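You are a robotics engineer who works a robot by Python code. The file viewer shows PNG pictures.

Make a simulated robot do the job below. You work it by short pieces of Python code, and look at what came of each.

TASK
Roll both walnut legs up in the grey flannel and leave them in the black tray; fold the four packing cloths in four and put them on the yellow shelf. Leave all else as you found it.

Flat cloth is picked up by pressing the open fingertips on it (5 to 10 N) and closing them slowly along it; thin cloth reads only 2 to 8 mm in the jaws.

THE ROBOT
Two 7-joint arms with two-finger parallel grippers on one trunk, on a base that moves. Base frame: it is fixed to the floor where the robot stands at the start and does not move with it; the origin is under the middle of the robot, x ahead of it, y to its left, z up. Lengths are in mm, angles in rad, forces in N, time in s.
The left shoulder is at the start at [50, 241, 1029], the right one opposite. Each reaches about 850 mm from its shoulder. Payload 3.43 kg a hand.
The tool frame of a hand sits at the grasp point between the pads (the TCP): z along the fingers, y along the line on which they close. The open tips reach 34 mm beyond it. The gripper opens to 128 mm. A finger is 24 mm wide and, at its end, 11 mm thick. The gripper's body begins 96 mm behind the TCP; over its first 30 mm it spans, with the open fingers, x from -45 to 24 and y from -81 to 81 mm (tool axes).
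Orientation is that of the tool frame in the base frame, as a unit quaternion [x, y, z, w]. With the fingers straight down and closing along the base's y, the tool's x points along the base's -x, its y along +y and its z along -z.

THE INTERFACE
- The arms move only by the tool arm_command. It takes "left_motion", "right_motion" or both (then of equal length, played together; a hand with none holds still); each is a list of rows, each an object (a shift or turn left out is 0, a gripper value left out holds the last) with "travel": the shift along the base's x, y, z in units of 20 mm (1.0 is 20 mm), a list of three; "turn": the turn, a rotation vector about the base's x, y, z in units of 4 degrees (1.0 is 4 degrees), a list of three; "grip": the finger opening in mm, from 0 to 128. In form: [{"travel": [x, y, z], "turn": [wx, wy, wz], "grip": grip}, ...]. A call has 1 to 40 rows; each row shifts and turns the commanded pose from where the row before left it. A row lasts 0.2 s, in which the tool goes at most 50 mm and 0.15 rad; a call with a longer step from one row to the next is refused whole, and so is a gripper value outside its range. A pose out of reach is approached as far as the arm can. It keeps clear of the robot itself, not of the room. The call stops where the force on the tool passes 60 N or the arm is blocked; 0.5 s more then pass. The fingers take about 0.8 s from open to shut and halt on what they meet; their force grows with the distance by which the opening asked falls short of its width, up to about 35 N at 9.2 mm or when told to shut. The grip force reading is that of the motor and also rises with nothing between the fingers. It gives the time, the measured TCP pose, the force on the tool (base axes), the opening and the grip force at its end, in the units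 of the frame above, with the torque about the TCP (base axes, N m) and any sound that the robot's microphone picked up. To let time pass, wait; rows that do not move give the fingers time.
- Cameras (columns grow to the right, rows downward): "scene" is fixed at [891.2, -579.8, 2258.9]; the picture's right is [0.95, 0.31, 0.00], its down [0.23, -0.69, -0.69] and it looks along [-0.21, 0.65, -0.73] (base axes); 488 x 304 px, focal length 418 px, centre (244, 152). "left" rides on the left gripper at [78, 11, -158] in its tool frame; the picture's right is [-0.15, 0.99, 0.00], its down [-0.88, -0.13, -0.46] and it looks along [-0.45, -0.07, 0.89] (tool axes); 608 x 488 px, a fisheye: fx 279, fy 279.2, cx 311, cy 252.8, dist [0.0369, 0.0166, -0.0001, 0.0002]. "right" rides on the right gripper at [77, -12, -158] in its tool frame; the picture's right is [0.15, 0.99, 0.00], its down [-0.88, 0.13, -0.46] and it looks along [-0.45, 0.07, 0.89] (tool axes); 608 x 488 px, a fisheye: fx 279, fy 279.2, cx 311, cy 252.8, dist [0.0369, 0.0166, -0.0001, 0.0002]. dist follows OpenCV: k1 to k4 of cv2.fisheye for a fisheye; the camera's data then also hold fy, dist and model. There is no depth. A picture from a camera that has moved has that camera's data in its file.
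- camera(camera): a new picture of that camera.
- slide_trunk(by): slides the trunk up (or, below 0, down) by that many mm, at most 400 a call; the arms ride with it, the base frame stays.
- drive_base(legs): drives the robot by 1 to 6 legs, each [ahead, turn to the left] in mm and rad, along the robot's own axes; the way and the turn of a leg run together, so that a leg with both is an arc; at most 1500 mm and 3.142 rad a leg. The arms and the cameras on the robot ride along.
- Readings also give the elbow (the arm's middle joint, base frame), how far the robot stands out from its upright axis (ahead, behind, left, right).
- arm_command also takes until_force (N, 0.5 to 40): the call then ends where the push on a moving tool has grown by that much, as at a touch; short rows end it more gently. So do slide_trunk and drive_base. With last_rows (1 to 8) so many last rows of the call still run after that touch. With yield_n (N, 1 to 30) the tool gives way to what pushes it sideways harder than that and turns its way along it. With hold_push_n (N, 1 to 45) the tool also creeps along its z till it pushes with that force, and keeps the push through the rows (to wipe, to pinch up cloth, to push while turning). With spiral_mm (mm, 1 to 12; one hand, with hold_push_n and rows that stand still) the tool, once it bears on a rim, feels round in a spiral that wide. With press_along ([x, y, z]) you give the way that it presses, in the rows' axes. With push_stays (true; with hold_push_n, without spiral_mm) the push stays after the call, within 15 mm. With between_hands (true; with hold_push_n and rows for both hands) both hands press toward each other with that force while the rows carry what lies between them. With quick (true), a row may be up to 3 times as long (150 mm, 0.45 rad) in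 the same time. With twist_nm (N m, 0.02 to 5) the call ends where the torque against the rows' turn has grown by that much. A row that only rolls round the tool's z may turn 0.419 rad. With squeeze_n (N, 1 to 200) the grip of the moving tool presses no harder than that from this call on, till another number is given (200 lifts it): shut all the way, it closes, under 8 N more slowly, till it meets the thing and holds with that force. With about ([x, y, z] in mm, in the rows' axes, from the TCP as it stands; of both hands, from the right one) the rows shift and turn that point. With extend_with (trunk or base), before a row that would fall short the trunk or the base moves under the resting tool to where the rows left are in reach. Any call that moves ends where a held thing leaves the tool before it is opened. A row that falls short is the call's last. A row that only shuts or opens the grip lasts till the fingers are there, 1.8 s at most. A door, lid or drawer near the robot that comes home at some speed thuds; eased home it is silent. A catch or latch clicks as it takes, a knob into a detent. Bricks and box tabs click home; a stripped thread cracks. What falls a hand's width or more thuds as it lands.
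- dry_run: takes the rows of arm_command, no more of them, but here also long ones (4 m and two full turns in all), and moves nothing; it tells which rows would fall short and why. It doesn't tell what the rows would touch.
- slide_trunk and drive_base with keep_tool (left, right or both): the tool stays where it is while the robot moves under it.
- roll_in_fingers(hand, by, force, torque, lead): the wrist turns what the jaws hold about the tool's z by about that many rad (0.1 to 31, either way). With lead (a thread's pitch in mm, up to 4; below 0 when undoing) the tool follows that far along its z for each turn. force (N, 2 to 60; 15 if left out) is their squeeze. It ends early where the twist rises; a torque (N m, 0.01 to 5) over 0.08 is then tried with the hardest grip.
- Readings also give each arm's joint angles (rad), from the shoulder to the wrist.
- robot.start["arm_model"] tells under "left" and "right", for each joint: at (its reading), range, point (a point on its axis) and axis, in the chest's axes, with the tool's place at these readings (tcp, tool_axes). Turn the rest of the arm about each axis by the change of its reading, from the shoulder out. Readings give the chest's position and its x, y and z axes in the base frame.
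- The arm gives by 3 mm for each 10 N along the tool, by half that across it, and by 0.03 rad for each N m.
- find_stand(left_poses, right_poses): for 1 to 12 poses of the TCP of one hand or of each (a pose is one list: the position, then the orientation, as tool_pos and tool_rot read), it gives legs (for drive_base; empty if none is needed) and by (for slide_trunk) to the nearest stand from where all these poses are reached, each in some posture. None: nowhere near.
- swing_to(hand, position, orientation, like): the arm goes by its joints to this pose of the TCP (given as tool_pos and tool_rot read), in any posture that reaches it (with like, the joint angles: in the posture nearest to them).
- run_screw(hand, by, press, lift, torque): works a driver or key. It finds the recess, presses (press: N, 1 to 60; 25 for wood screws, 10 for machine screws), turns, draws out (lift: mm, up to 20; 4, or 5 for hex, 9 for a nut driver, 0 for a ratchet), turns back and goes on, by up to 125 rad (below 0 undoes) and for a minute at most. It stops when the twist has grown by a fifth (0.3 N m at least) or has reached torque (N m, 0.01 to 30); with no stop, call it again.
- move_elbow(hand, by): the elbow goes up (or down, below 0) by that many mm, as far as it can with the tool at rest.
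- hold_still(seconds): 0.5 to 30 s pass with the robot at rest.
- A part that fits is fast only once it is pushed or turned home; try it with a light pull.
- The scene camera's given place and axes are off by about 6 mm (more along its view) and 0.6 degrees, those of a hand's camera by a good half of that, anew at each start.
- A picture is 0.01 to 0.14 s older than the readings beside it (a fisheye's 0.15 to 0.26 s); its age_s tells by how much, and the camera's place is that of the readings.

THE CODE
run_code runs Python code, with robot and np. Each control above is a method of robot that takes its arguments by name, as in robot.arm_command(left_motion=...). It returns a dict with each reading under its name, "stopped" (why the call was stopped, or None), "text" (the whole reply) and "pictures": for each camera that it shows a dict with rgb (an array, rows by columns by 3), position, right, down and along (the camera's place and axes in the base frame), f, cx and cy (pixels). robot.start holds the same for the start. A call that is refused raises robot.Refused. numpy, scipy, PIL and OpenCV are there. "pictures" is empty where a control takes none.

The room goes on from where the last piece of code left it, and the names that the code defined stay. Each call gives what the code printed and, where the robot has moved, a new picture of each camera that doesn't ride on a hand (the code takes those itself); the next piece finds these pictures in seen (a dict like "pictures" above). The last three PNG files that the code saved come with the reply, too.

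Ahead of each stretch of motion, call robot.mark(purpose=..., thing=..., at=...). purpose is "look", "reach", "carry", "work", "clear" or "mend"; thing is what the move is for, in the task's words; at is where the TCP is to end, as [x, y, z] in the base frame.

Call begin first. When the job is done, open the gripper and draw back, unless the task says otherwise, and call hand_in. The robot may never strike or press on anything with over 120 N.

Request:
begin()

```text
The code runs in /workdir/runs/start0.
clock: 0.0
left_tool_pos: [311.7, 411.4, 936.0]
left_tool_rot: [-0.001, 1.0, 0.0, 0.001]
left_force: [0.0, 0.0, 0.0]
left_torque: [0.0, 0.0, 0.0]
left_grip_width: 128.2
left_gripper_force: 0.0
left_joint angles: [0.295, 1.939, -0.016, 2.08, 2.023, -1.642, 0.471]
left_elbow: [37.0, 530.0, 1141.0]
right_tool_pos: [368.2, 56.7, 941.6]
right_tool_rot: [0.0, 1.0, 0.0, 0.0]
right_force: [0.0, 0.0, 0.0]
right_torque: [0.0, 0.0, 0.0]
right_grip_width: 128.2
right_gripper_force: 0.0
right_joint angles: [1.904, 0.059, -1.457, 1.567, -1.236, 1.698, -1.593]
right_elbow: [343.0, -240.0, 1133.0]
trunk travel left (down, up): [-200.0, 201.0]
robot x, y, heading: [0.6, 0.8, 0.003]
stands out: [420.0, 280.0, 600.0, 300.0]
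chest position: [-0.0, 0.0, 1029.0]
chest axes: [[1.0, 0.0, 0.0], [0.0, 1.0, 0.0], [0.0, 0.0, 1.0]]
at 0 s; pictures: scene
```

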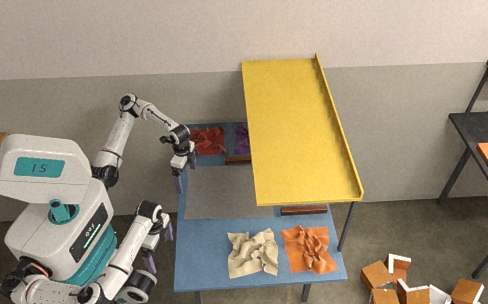

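```python
from PIL import Image
import cv2, json
print({k:(v if k not in('pictures','text') else None) for k,v in robot.start.items()})
def save(p,name,s=2):
    im=Image.fromarray(p['rgb']); im=im.resize((im.width*s,im.height*s),Image.LANCZOS); im.save(name)
P={}
for c in ['scene','left','right']:
    r=robot.camera(camera=c); P[c]=r['pictures'][c]
    print(c,{k:v for k,v in P[c].items() if k!='rgb'})
save(P['scene'],'scene.png',3);save(P['left'],'left.png');save(P['right'],'right.png')
```

```text
{'stopped': None, 'text': None, 'clock': 0.0, 'left_tool_pos': [311.7, 411.4, 936.0], 'left_tool_rot': [-0.001, 1.0, 0.0, 0.001], 'left_force': [0.0, 0.0, 0.0], 'left_torque': [0.0, 0.0, 0.0], 'left_grip_width': 128.2, 'left_gripper_force': 0.0, 'left_joint angles': [0.295, 1.939, -0.016, 2.08, 2.023, -1.642, 0.471], 'left_elbow': [37.0, 530.0, 1141.0], 'right_tool_pos': [368.2, 56.7, 941.6], 'right_tool_rot': [0.0, 1.0, 0.0, 0.0], 'right_force': [0.0, 0.0, 0.0], 'right_torque': [0.0, 0.0, 0.0], 'right_grip_width': 128.2, 'right_gripper_force': 0.0, 'right_joint angles': [1.904, 0.059, -1.457, 1.567, -1.236, 1.698, -1.593], 'right_elbow': [343.0, -240.0, 1133.0], 'trunk travel left (down, up)': [-200.0, 201.0], 'robot x, y, heading': [0.6, 0.8, 0.003], 'stands out': [420.0, 280.0, 600.0, 300.0], 'chest position': [-0.0, 0.0, 1029.0], 'chest axes': [[1.0, 0.0, 0.0], [0.0, 1.0, 0.0], [0.0, 0.0, 1.0]], 'pictures': None, 'arm_model': {'left': {'at': [0.29426, 1.93941, -0.01501, 2.08113, 2.02284, -1.64218, 0.47141], 'range': [[-1.15192, 2.96706], [-0.40143, 2.56563], [-2.56563, 2.56563], [0.03491, 2.51327], [-2.86234, 2.86234], [-2.00713, 2.00713], [-3.00197, 3.00197]], 'point': [[50.0, 176.8, 0.0], [50.0, 241.2, 0.0], [40.3, 327.9, 32.1], [36.8, 530.4, 112.4], [129.8, 503.5, 128.1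], [311.2, 411.5, 143.0], [311.3, 411.4, 88.0]], 'axis': [[0.0, -1.0, 0.0], [0.957, 0.0, 0.2901], [0.1045, -0.9329, -0.3448], [0.2563, 0.3602, -0.897], [-0.8895, 0.451, -0.073], [-0.4522, -0.8919, -0.0004], [-0.0018, 0.0005, 1.0]], 'slides': [False, False, False, False, False, False, False], 'tcp': [311.7, 411.4, -93.0], 'tool_axes': [[-1.0, -0.0022, -0.0018], [-0.0022, 1.0, -0.0005], [0.0018, -0.0005, -1.0]]}, 'right': {'at': [1.90381, 0.05934, -1.45683, 1.56661, -1.23534, 1.69855, -1.59349], 'range': [[-1.15192, 2.96706], [-0.40143, 2.56563], [-2.56563, 2.56563], [0.03491, 2.51327], [-2.86234, 2.86234], [-2.00713, 2.00713], [-3.00197, 3.00197]], 'point': [[50.0, -176.7, 0.0], [50.0, -241.1, 0.0], [137.7, -246.7, 30.3], [342.8, -239.7, 103.7], [363.8, -145.8, 122.5], [368.4, 56.5, 148.6], [368.4, 56.5, 93.6]], 'axis': [[0.0, -1.0, 0.0], [0.3269, 0.0, -0.9451], [0.9434, -0.0593, 0.3263], [-0.3311, -0.1136, 0.9367], [0.0224, 0.9915, 0.1281], [-0.9997, 0.0225, 0.0008], [-0.0008, 0.0008, -1.0]], 'slides': [False, False, False, False, False, False, False], 'tcp': [368.2, 56.7, -87.4], 'tool_axes': [[-1.0, -0.0002, 0.0008], [-0.0002, 1.0, 0.0008], [-0.0008, 0.0008, -1.0]]}}}
scene {'position': array([ 891.2, -579.8, 2258.9]), 'right': array([0.9497, 0.313 , 0.    ]), 'down': array([ 0.228 , -0.6918, -0.6851]), 'along': array([-0.2145,  0.6507, -0.7285]), 'f': 417.6, 'cx': 244.0, 'cy': 152.0, 'age_s': 0.083}
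left {'position': array([ 233.9,  423.3, 1094.4]), 'right': array([0.1446, 0.9894, 0.0016]), 'down': array([ 0.8796, -0.1292,  0.4578]), 'along': array([ 0.4532, -0.0648, -0.889 ]), 'f': 279.0, 'cx': 311.0, 'cy': 252.8, 'fy': 279.2, 'dist': array([ 0.0369,  0.0166, -0.0001,  0.0002]), 'model': 'fisheye', 'age_s': 0.199}
right {'position': array([ 290.8,   44.5, 1101.1]), 'right': array([-0.1464,  0.9892,  0.0024]), 'down': array([0.8806, 0.1291, 0.4559]), 'along': array([ 0.4507,  0.0688, -0.89  ]), 'f': 279.0, 'cx': 311.0, 'cy': 252.8, 'fy': 279.2, 'dist': array([ 0.0369,  0.0166, -0.0001,  0.0002]), 'model': 'fisheye', 'age_s': 0.253}
at 0 s; pictures: scene.png, left.png, right.png
```

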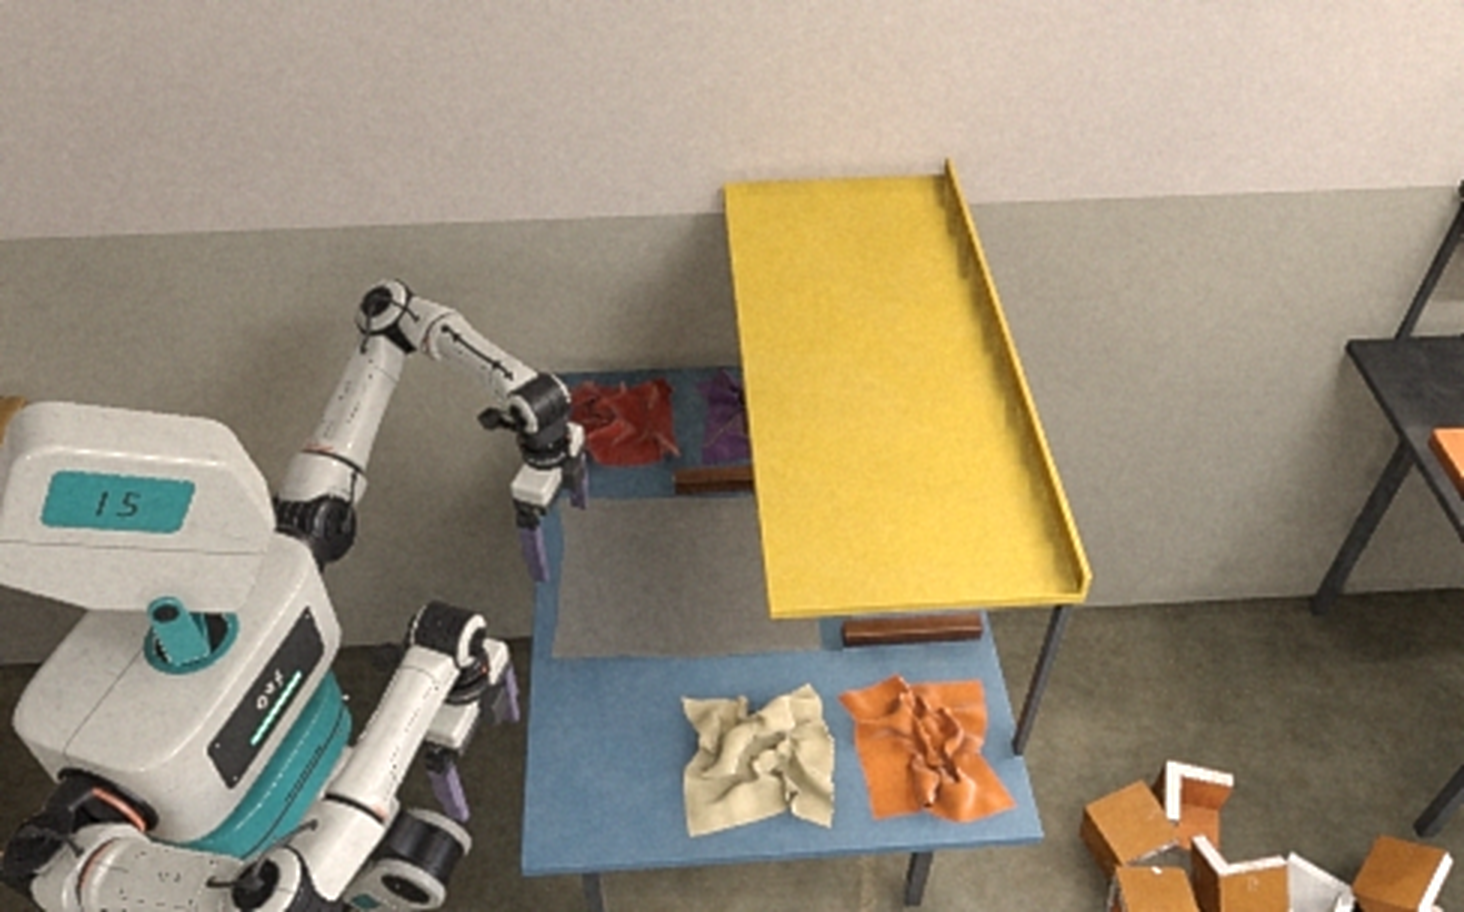

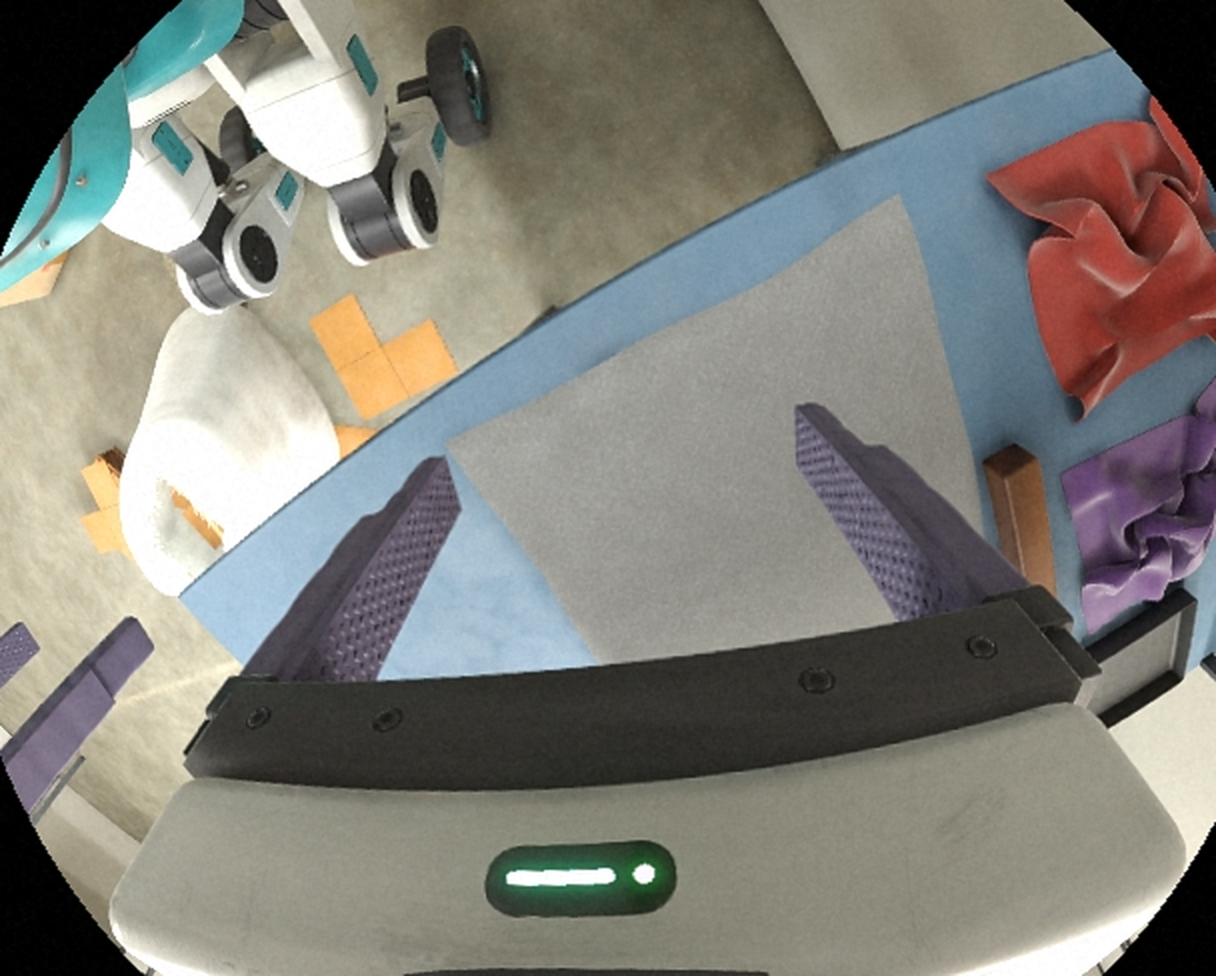

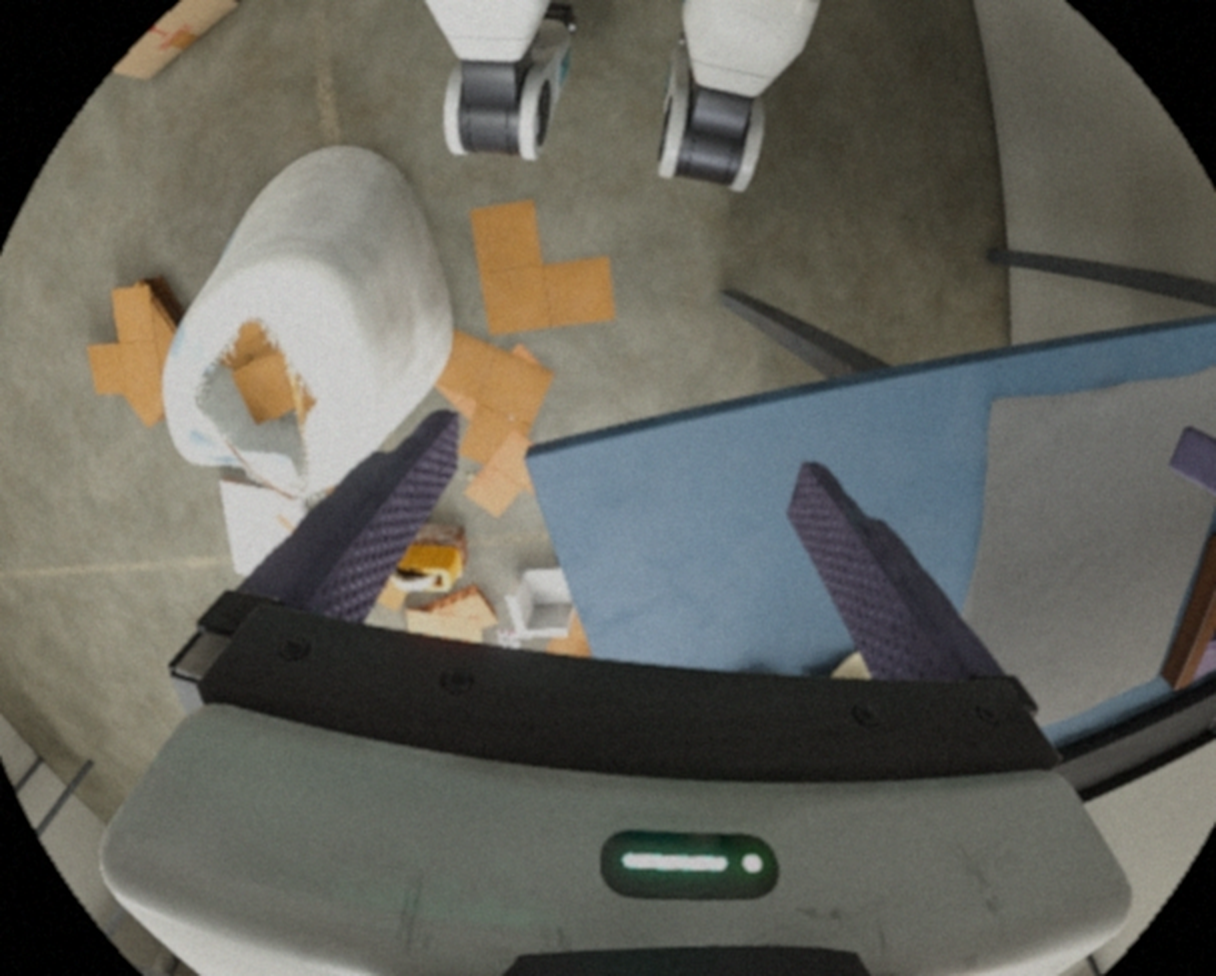

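```python
from scipy.spatial.transform import Rotation as Rot
def ray(p,u,v):
    if p.get('model')=='fisheye':
        K=np.array([[p['f'],0,p['cx']],[0,p['fy'],p['cy']],[0,0,1.]])
        x=(u-p['cx'])/p['f'];y=(v-p['cy'])/p['fy'];rd=np.hypot(x,y)
        k=p['dist'];t=rd
        for _ in range(20):
            t-= (t*(1+k[0]*t**2+k[1]*t**4+k[2]*t**6+k[3]*t**8)-rd)/(1+3*k[0]*t**2+5*k[1]*t**4+7*k[2]*t**6+9*k[3]*t**8)
        d=np.array([np.sin(t)*x/max(rd,1e-9),np.sin(t)*y/max(rd,1e-9),np.cos(t)])
    else:
        d=np.array([(u-p['cx'])/p['f'],(v-p['cy'])/p['f'],1.])
    w=d[0]*np.array(p['right'])+d[1]*np.array(p['down'])+d[2]*np.array(p['along'])
    return np.array(p['position'],float),w/np.linalg.norm(w)
def proj(p,X):
    X=np.asarray(X,float);D=X-np.array(p['position'])
    x=D@np.array(p['right']);y=D@np.array(p['down']);z=D@np.array(p['along'])
    if p.get('model')=='fisheye':
        r=np.hypot(x,y);t=np.arctan2(r,z);k=p['dist']
        td=t*(1+k[0]*t**2+k[1]*t**4+k[2]*t**6+k[3]*t**8)
        return np.stack([p['cx']+p['f']*td*x/np.maximum(r,1e-9),p['cy']+p['fy']*td*y/np.maximum(r,1e-9)],-1)
    return np.stack([p['cx']+p['f']*x/z,p['cy']+p['f']*y/z],-1)
def onz(p,u,v,z):
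    o,d=ray(p,u,v);return o+d*(z-o[2])/d[2]
def tri(*obs):
    A=np.zeros((3,3));b=np.zeros(3);R=[]
    for p,u,v in obs:
        o,d=ray(p,u,v);M=np.eye(3)-np.outer(d,d);A+=M;b+=M@o;R.append((o,M))
    X=np.linalg.solve(A,b);return X.round(1),[round(float(np.linalg.norm(M@(X-o))),1) for o,M in R]
S,L,R=P['scene'],P['left'],P['right']
def s3(u,v):return (S,(u+.5)/3-.5,(v+.5)/3-.5)
def l2(u,v):return (L,(u+.5)/2-.5,(v+.5)/2-.5)
def r2(u,v):return (R,(u+.5)/2-.5,(v+.5)/2-.5)
print('tbl',tri(s3(523,868),l2(180,597),r2(527,458)))
print('fl NR',tri(s3(553,657),l2(447,441),r2(992,400)),tri(l2(447,441),r2(992,400)))
print('fl NL',tri(s3(562,500),l2(897,194)))
print('red',tri(s3(679,455),l2(1081,421)))
print('leg',tri(s3(676,472),l2(1015,445)))
```

```text
tbl (array([428.1,   1.2, 776.6]), [4.0, 0.5, 4.2])
fl NR (array([335.4, 299.2, 780.3]), [4.2, 1.7, 4.5]) (array([334.8, 301.3, 783.5]), [2.1, 2.1])
fl NL (array([218.5, 593.4, 752.4]), [2.7, 2.7])
red (array([370.1, 723.8, 785.1]), [7.9, 7.9])
leg (array([382.5, 672.7, 788.8]), [0.7, 0.7])
at 0 s; pictures: none, as the robot has not moved
```

```python
def ortho(p,z,x0,x1,y0,y1,res=1.0,grid=100,T=None):
    # image: up=+x, left=+y ; T=(origin, angle) optional frame
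    xs=np.arange(x1,x0,-res);ys=np.arange(y1,y0,-res)
    X,Y=np.meshgrid(xs,ys,indexing='ij')
    if T is not None:
        c,s=np.cos(T[2]),np.sin(T[2]);Xb=T[0]+c*X-s*Y;Yb=T[1]+s*X+c*Y
    else: Xb,Yb=X,Y
    W=np.stack([Xb,Yb,np.full_like(X,z)],-1)
    uv=proj(p,W).astype(np.float32)
    im=cv2.remap(np.ascontiguousarray(p['rgb']),uv[...,0],uv[...,1],cv2.INTER_CUBIC)
    if grid:
        ov=im.copy()
        for x in np.arange(np.ceil(x0/grid)*grid,x1,grid):
            r=int(round((x1-x)/res));cv2.line(ov,(0,r),(im.shape[1],r),(255,255,255),1)
        for y in np.arange(np.ceil(y0/grid)*grid,y1,grid):
            c=int(round((y1-y)/res));cv2.line(ov,(c,0),(c,im.shape[0]),(255,255,255),1)
        im=cv2.addWeighted(im,.7,ov,.3,0)
        for x in np.arange(np.ceil(x0/grid)*grid,x1,grid):
            r=int(round((x1-x)/res));cv2.putText(im,str(int(x)),(2,r-2),0,.45,(0,255,0),1)
        for y in np.arange(np.ceil(y0/grid)*grid,y1,grid):
            c=int(round((y1-y)/res));cv2.putText(im,str(int(y)),(c+2,12),0,.45,(0,255,0),1)
    return im
for n,p in P.items():
    Image.fromarray(ortho(p,777,0,1200,-200,1300,1.25)).save(f'o_{n}.png')
```

```text
at 0 s; pictures: o_scene.png, o_left.png, o_right.png
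```

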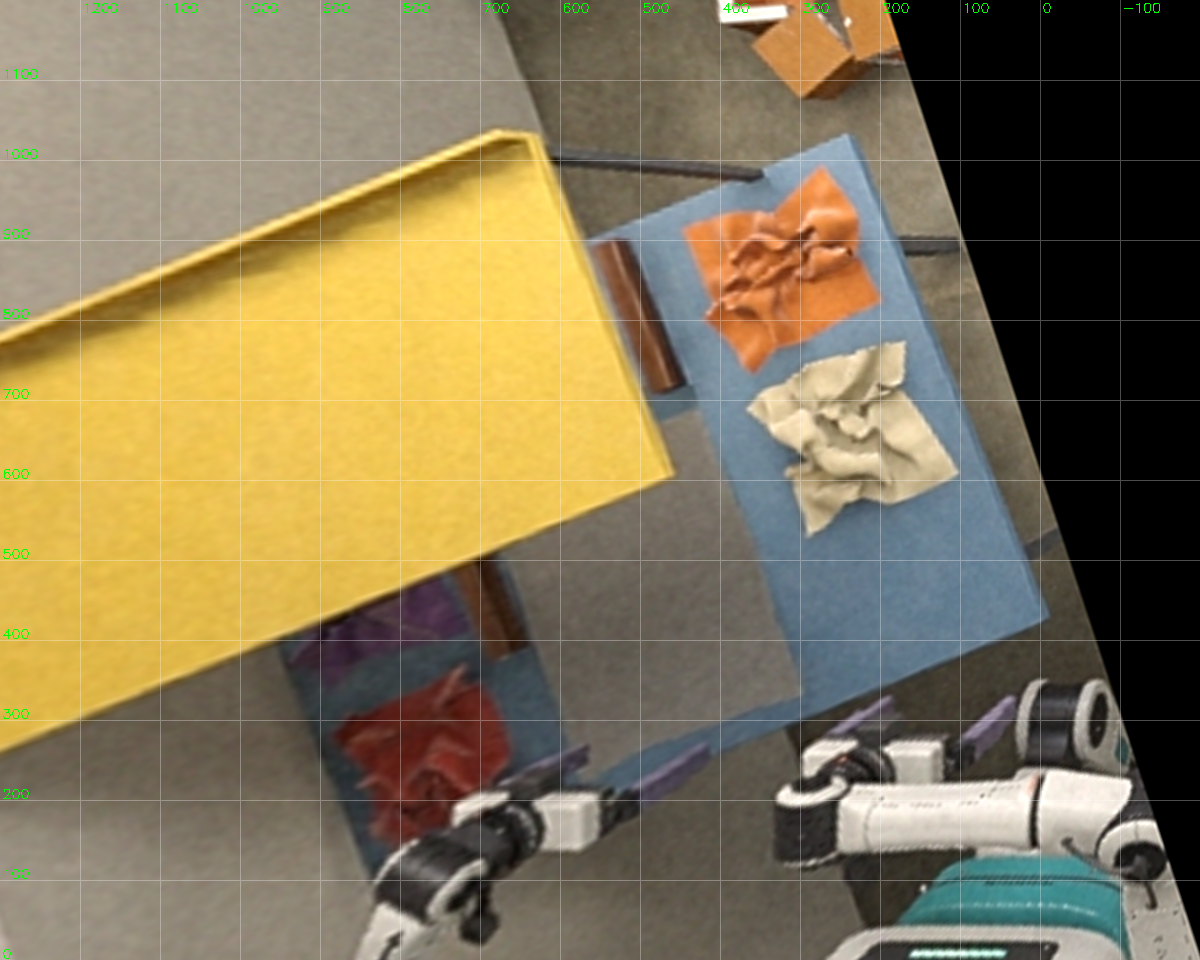

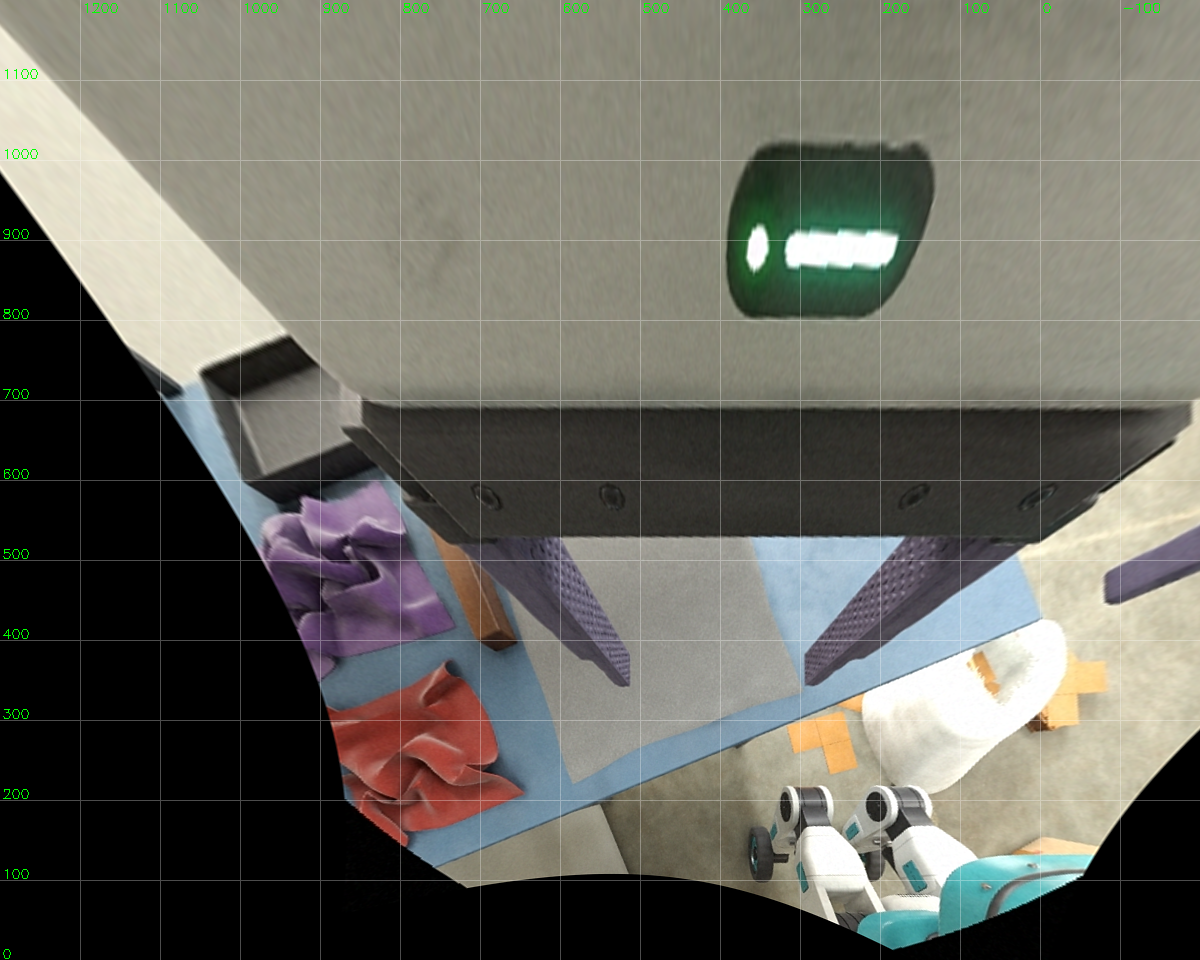

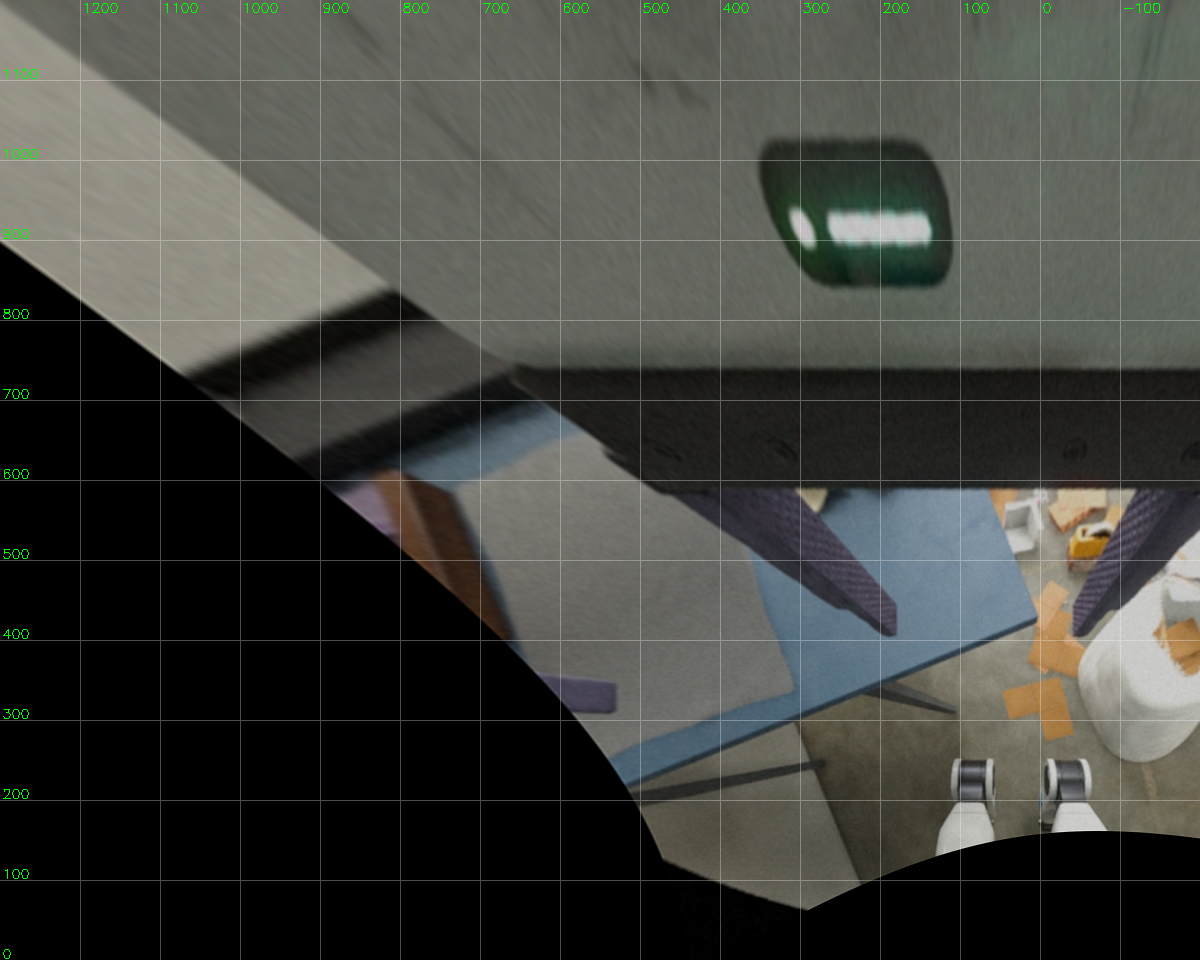

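```python
ZT=777
for n,(u,v) in dict(NR=(523,868),FR=(1043,835),NL=(540,374),postbase=(1018,752),mid=(531,640),backedge=(985,612),leftedge=(738,366)).items():
    print(n,onz(*s3(u,v),ZT).round())
for (u,v) in [(180,597),(545,312),(1110,50)]: print(onz(*l2(u,v),ZT).round())
for (u,v) in [(527,458),(1216,325),(592,655)]: print(onz(*r2(u,v),ZT).round())
pb=onz(*s3(1018,752),ZT)
for z in range(1000,1500,50):
    print(z,(proj(S,[pb[0],pb[1],z])*3+1).round(), [onz(*s3(u,v),z).round()[:2] for u,v in [(771,612),(1083,595),(725,185),(946,176)]])
im=Image.fromarray(S['rgb']).crop((160,40,380,304));im.resize((im.width*5,im.height*5),Image.BICUBIC).save('a.png')
```

```text
NR [427.  -3. 777.]
FR [1033.  243.  777.]
NL [ 76. 827. 777.]
postbase [983. 351. 777.]
mid [293. 313. 777.]
backedge [900. 565. 777.]
leftedge [395. 953. 777.]
[428.   1. 777.]
[268. 375. 777.]
[118. 755. 777.]
[430.   5. 777.]
[222. 522. 777.]
[587.  65. 777.]
1000 [1049.  657.] [array([647., 310.]), array([1010.,  457.]), array([ 305., 1155.]), array([ 663., 1302.])]
1050 [1057.  632.] [array([657., 274.]), array([1005.,  416.]), array([ 328., 1086.]), array([ 672., 1227.])]
1100 [1065.  607.] [array([667., 239.]), array([1001.,  374.]), array([ 351., 1017.]), array([ 681., 1152.])]
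1150 [1073.  580.] [array([676., 204.]), array([996., 333.]), array([375., 948.]), array([ 690., 1077.])]
1200 [1083.  551.] [array([686., 168.]), array([991., 292.]), array([398., 879.]), array([ 699., 1003.])]
1250 [1092.  522.] [array([696., 133.]), array([986., 251.]), array([421., 810.]), array([708., 928.])]
1300 [1102.  490.] [array([706.,  98.]), array([982., 210.]), array([445., 742.]), array([717., 853.])]
1350 [1113.  457.] [array([715.,  62.]), array([977., 169.]), array([468., 673.]), array([726., 779.])]
1400 [1125.  421.] [array([725.,  27.]), array([972., 127.]), array([491., 604.]), array([736., 704.])]
1450 [1137.  384.] [array([735.,  -8.]), array([968.,  86.]), array([514., 535.]), array([745., 629.])]
at 0 s; pictures: a.png
```

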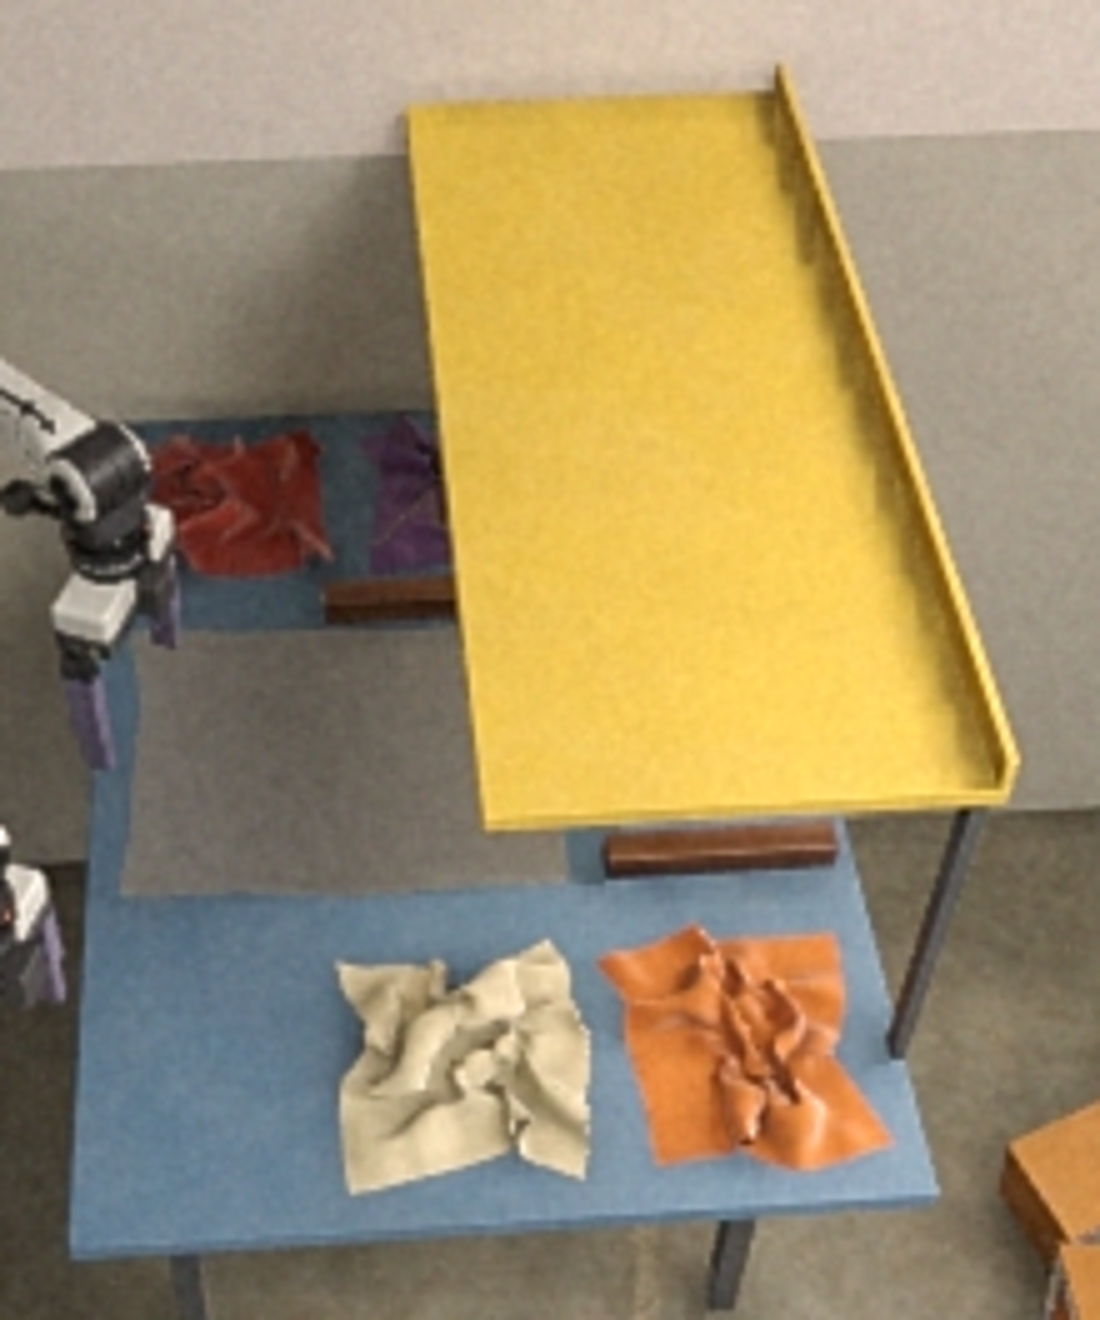

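```python
A=np.arctan2(428-118,755-1);print(A,np.degrees(A),np.degrees(np.arctan2(246,606)))
A=0.388
T=(428.,0.,A)
eu=np.array([np.cos(A),np.sin(A),0]);ev=np.array([-np.sin(A),np.cos(A),0]);ez=np.array([0,0,1.]);O=np.array([428.,0,0])
def B(u,v,z=0):return O+u*eu+v*ev+z*ez
def Tt(X):X=np.asarray(X,float)-O;return np.array([X@eu,X@ev,X[2]])
print('robot',Tt([0,0,0]))
for (u,v) in [(0,665),(530,640),(1090,607),(1310,597)]: print('wall',Tt(onz(*s3(u,v),0)).round())
for (u,v) in [(762,5),(835,148)]: print('wall L',Tt(onz(*l2(u,v),0)).round())
for (u,v) in [(975,5),(1008,340)]: print('wall R',Tt(onz(*r2(u,v),0)).round())
print('knee L',tri(l2(385,262),r2(705,188)),'knee R',tri(l2(230,310),r2(495,155)))
for n,p in P.items():
    Image.fromarray(ortho(p,777,-50,750,-50,1000,0.875,T=T)).save(f'o_{n}.png')
```

```text
0.3900732834067696 22.349552840018344 22.09423034158281
robot [-396.18572696  161.9285946     0.        ]
wall [-1251.   907.     0.]
wall [-122.  893.    0.]
wall [1117.  895.    0.]
wall [1616.  888.    0.]
wall L [-290.  922.    0.]
wall L [ 15. 913.   0.]
wall R [-486.  915.    0.]
wall R [239. 904.   0.]
knee L (array([208.8, 132. , 408.4]), [4.4, 4.4]) knee R (array([ 205.1, -117. ,  410.9]), [1.7, 1.7])
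at 0 s; pictures: o_scene.png, o_left.png, o_right.png
```

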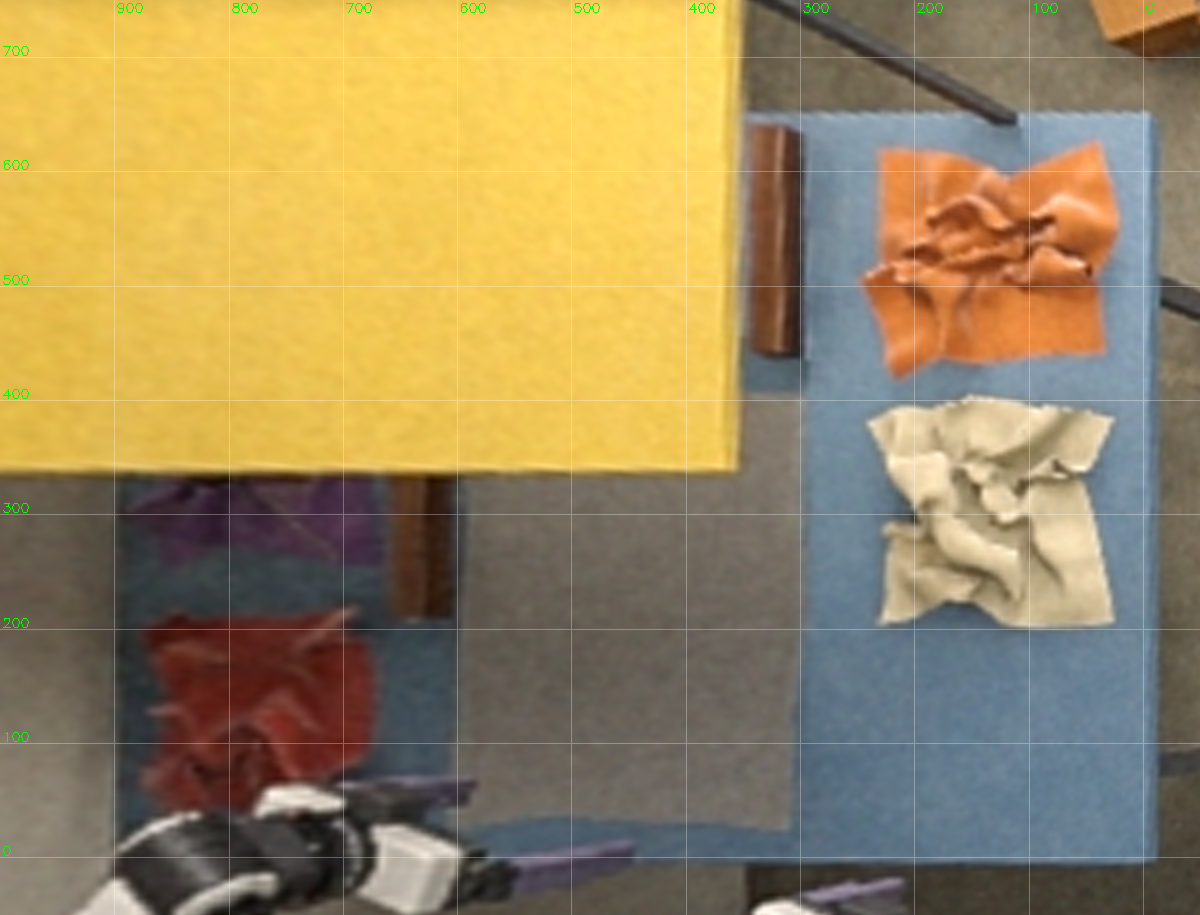

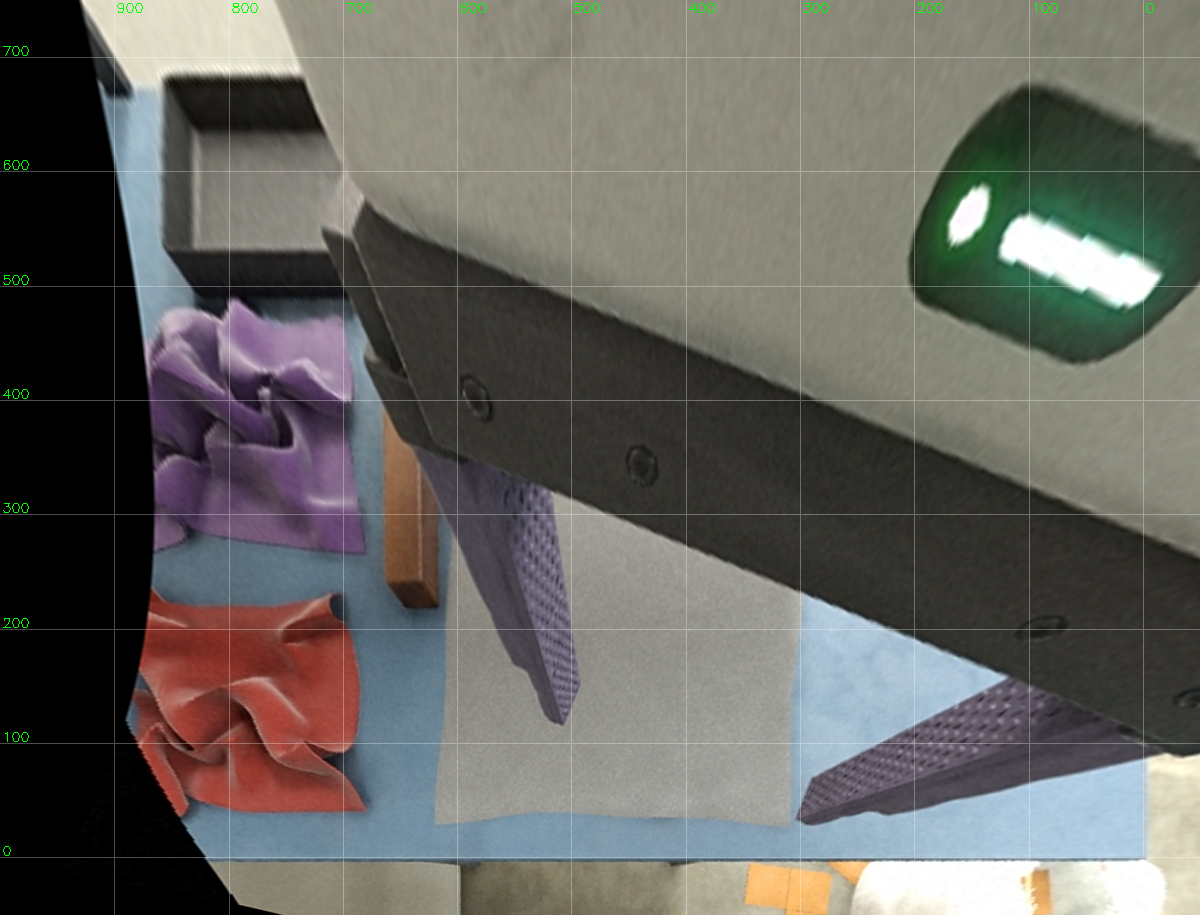

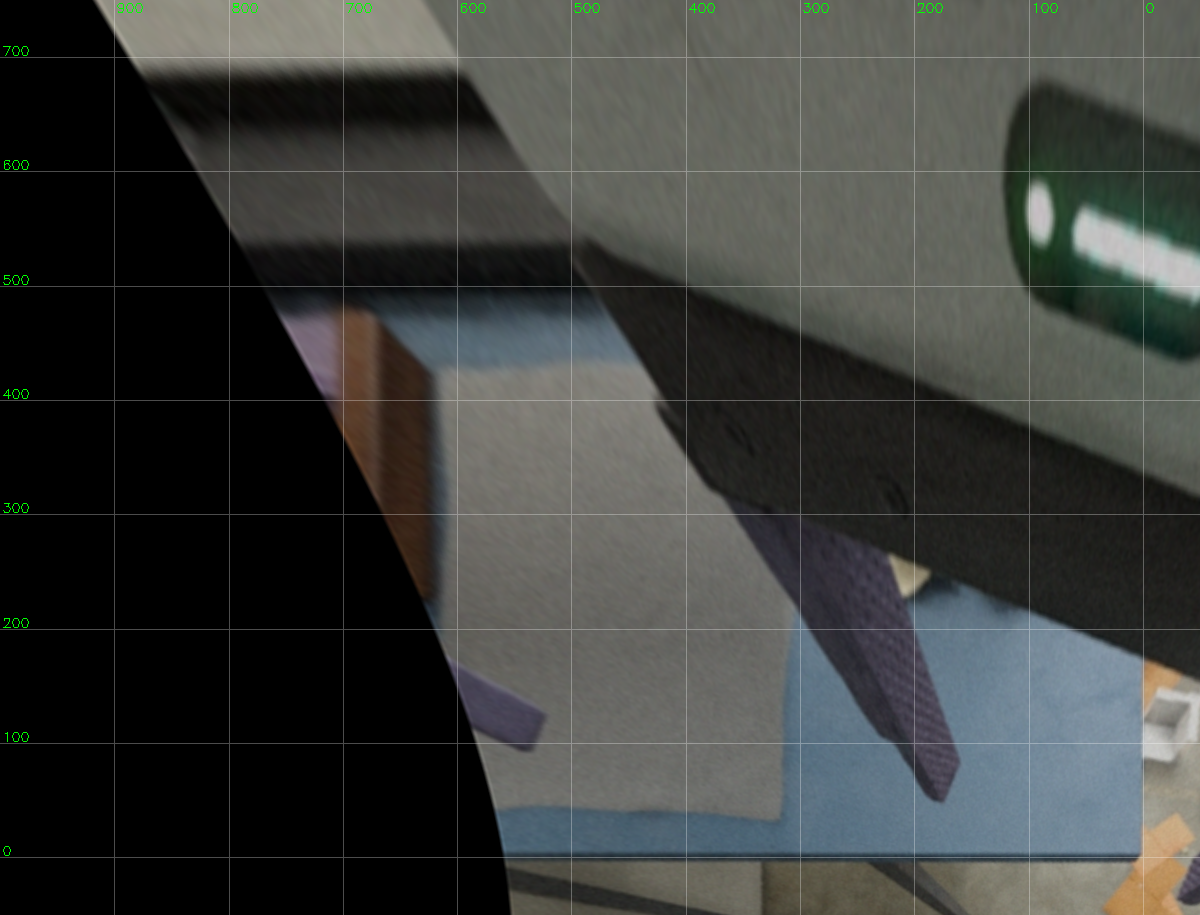

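```python
for n in ['left','right']:
    Image.fromarray(ortho(P[n],0,-900,700,-700,1000,1.6,T=T)).save(f'o_{n}.png')
Image.fromarray(ortho(S,0,-900,700,-700,1000,1.6,T=T)).save(f'o_scene.png')
r=robot.dry_run(left_motion=[{'travel':[5,0,0]}]);print(r)
print(robot.find_stand(left_poses=[[*B(300,600,815),0,1,0,0]],right_poses=[[*B(300,320,815),0,1,0,0]]))
```

```text
{'stopped': None, 'text': 'every row is in reach', 'every row is in reach': '', 'pictures': {}}
{'stopped': None, 'text': 'legs: [[0.0, 1.405], [456.2, 0.0], [0.0, -1.143]]\nby: 100.0', 'legs': [[0.0, 1.405], [456.2, 0.0], [0.0, -1.143]], 'by': 100.0, 'pictures': {}}
at 0 s; pictures: scene, o_left.png, o_right.png, o_scene.png
```

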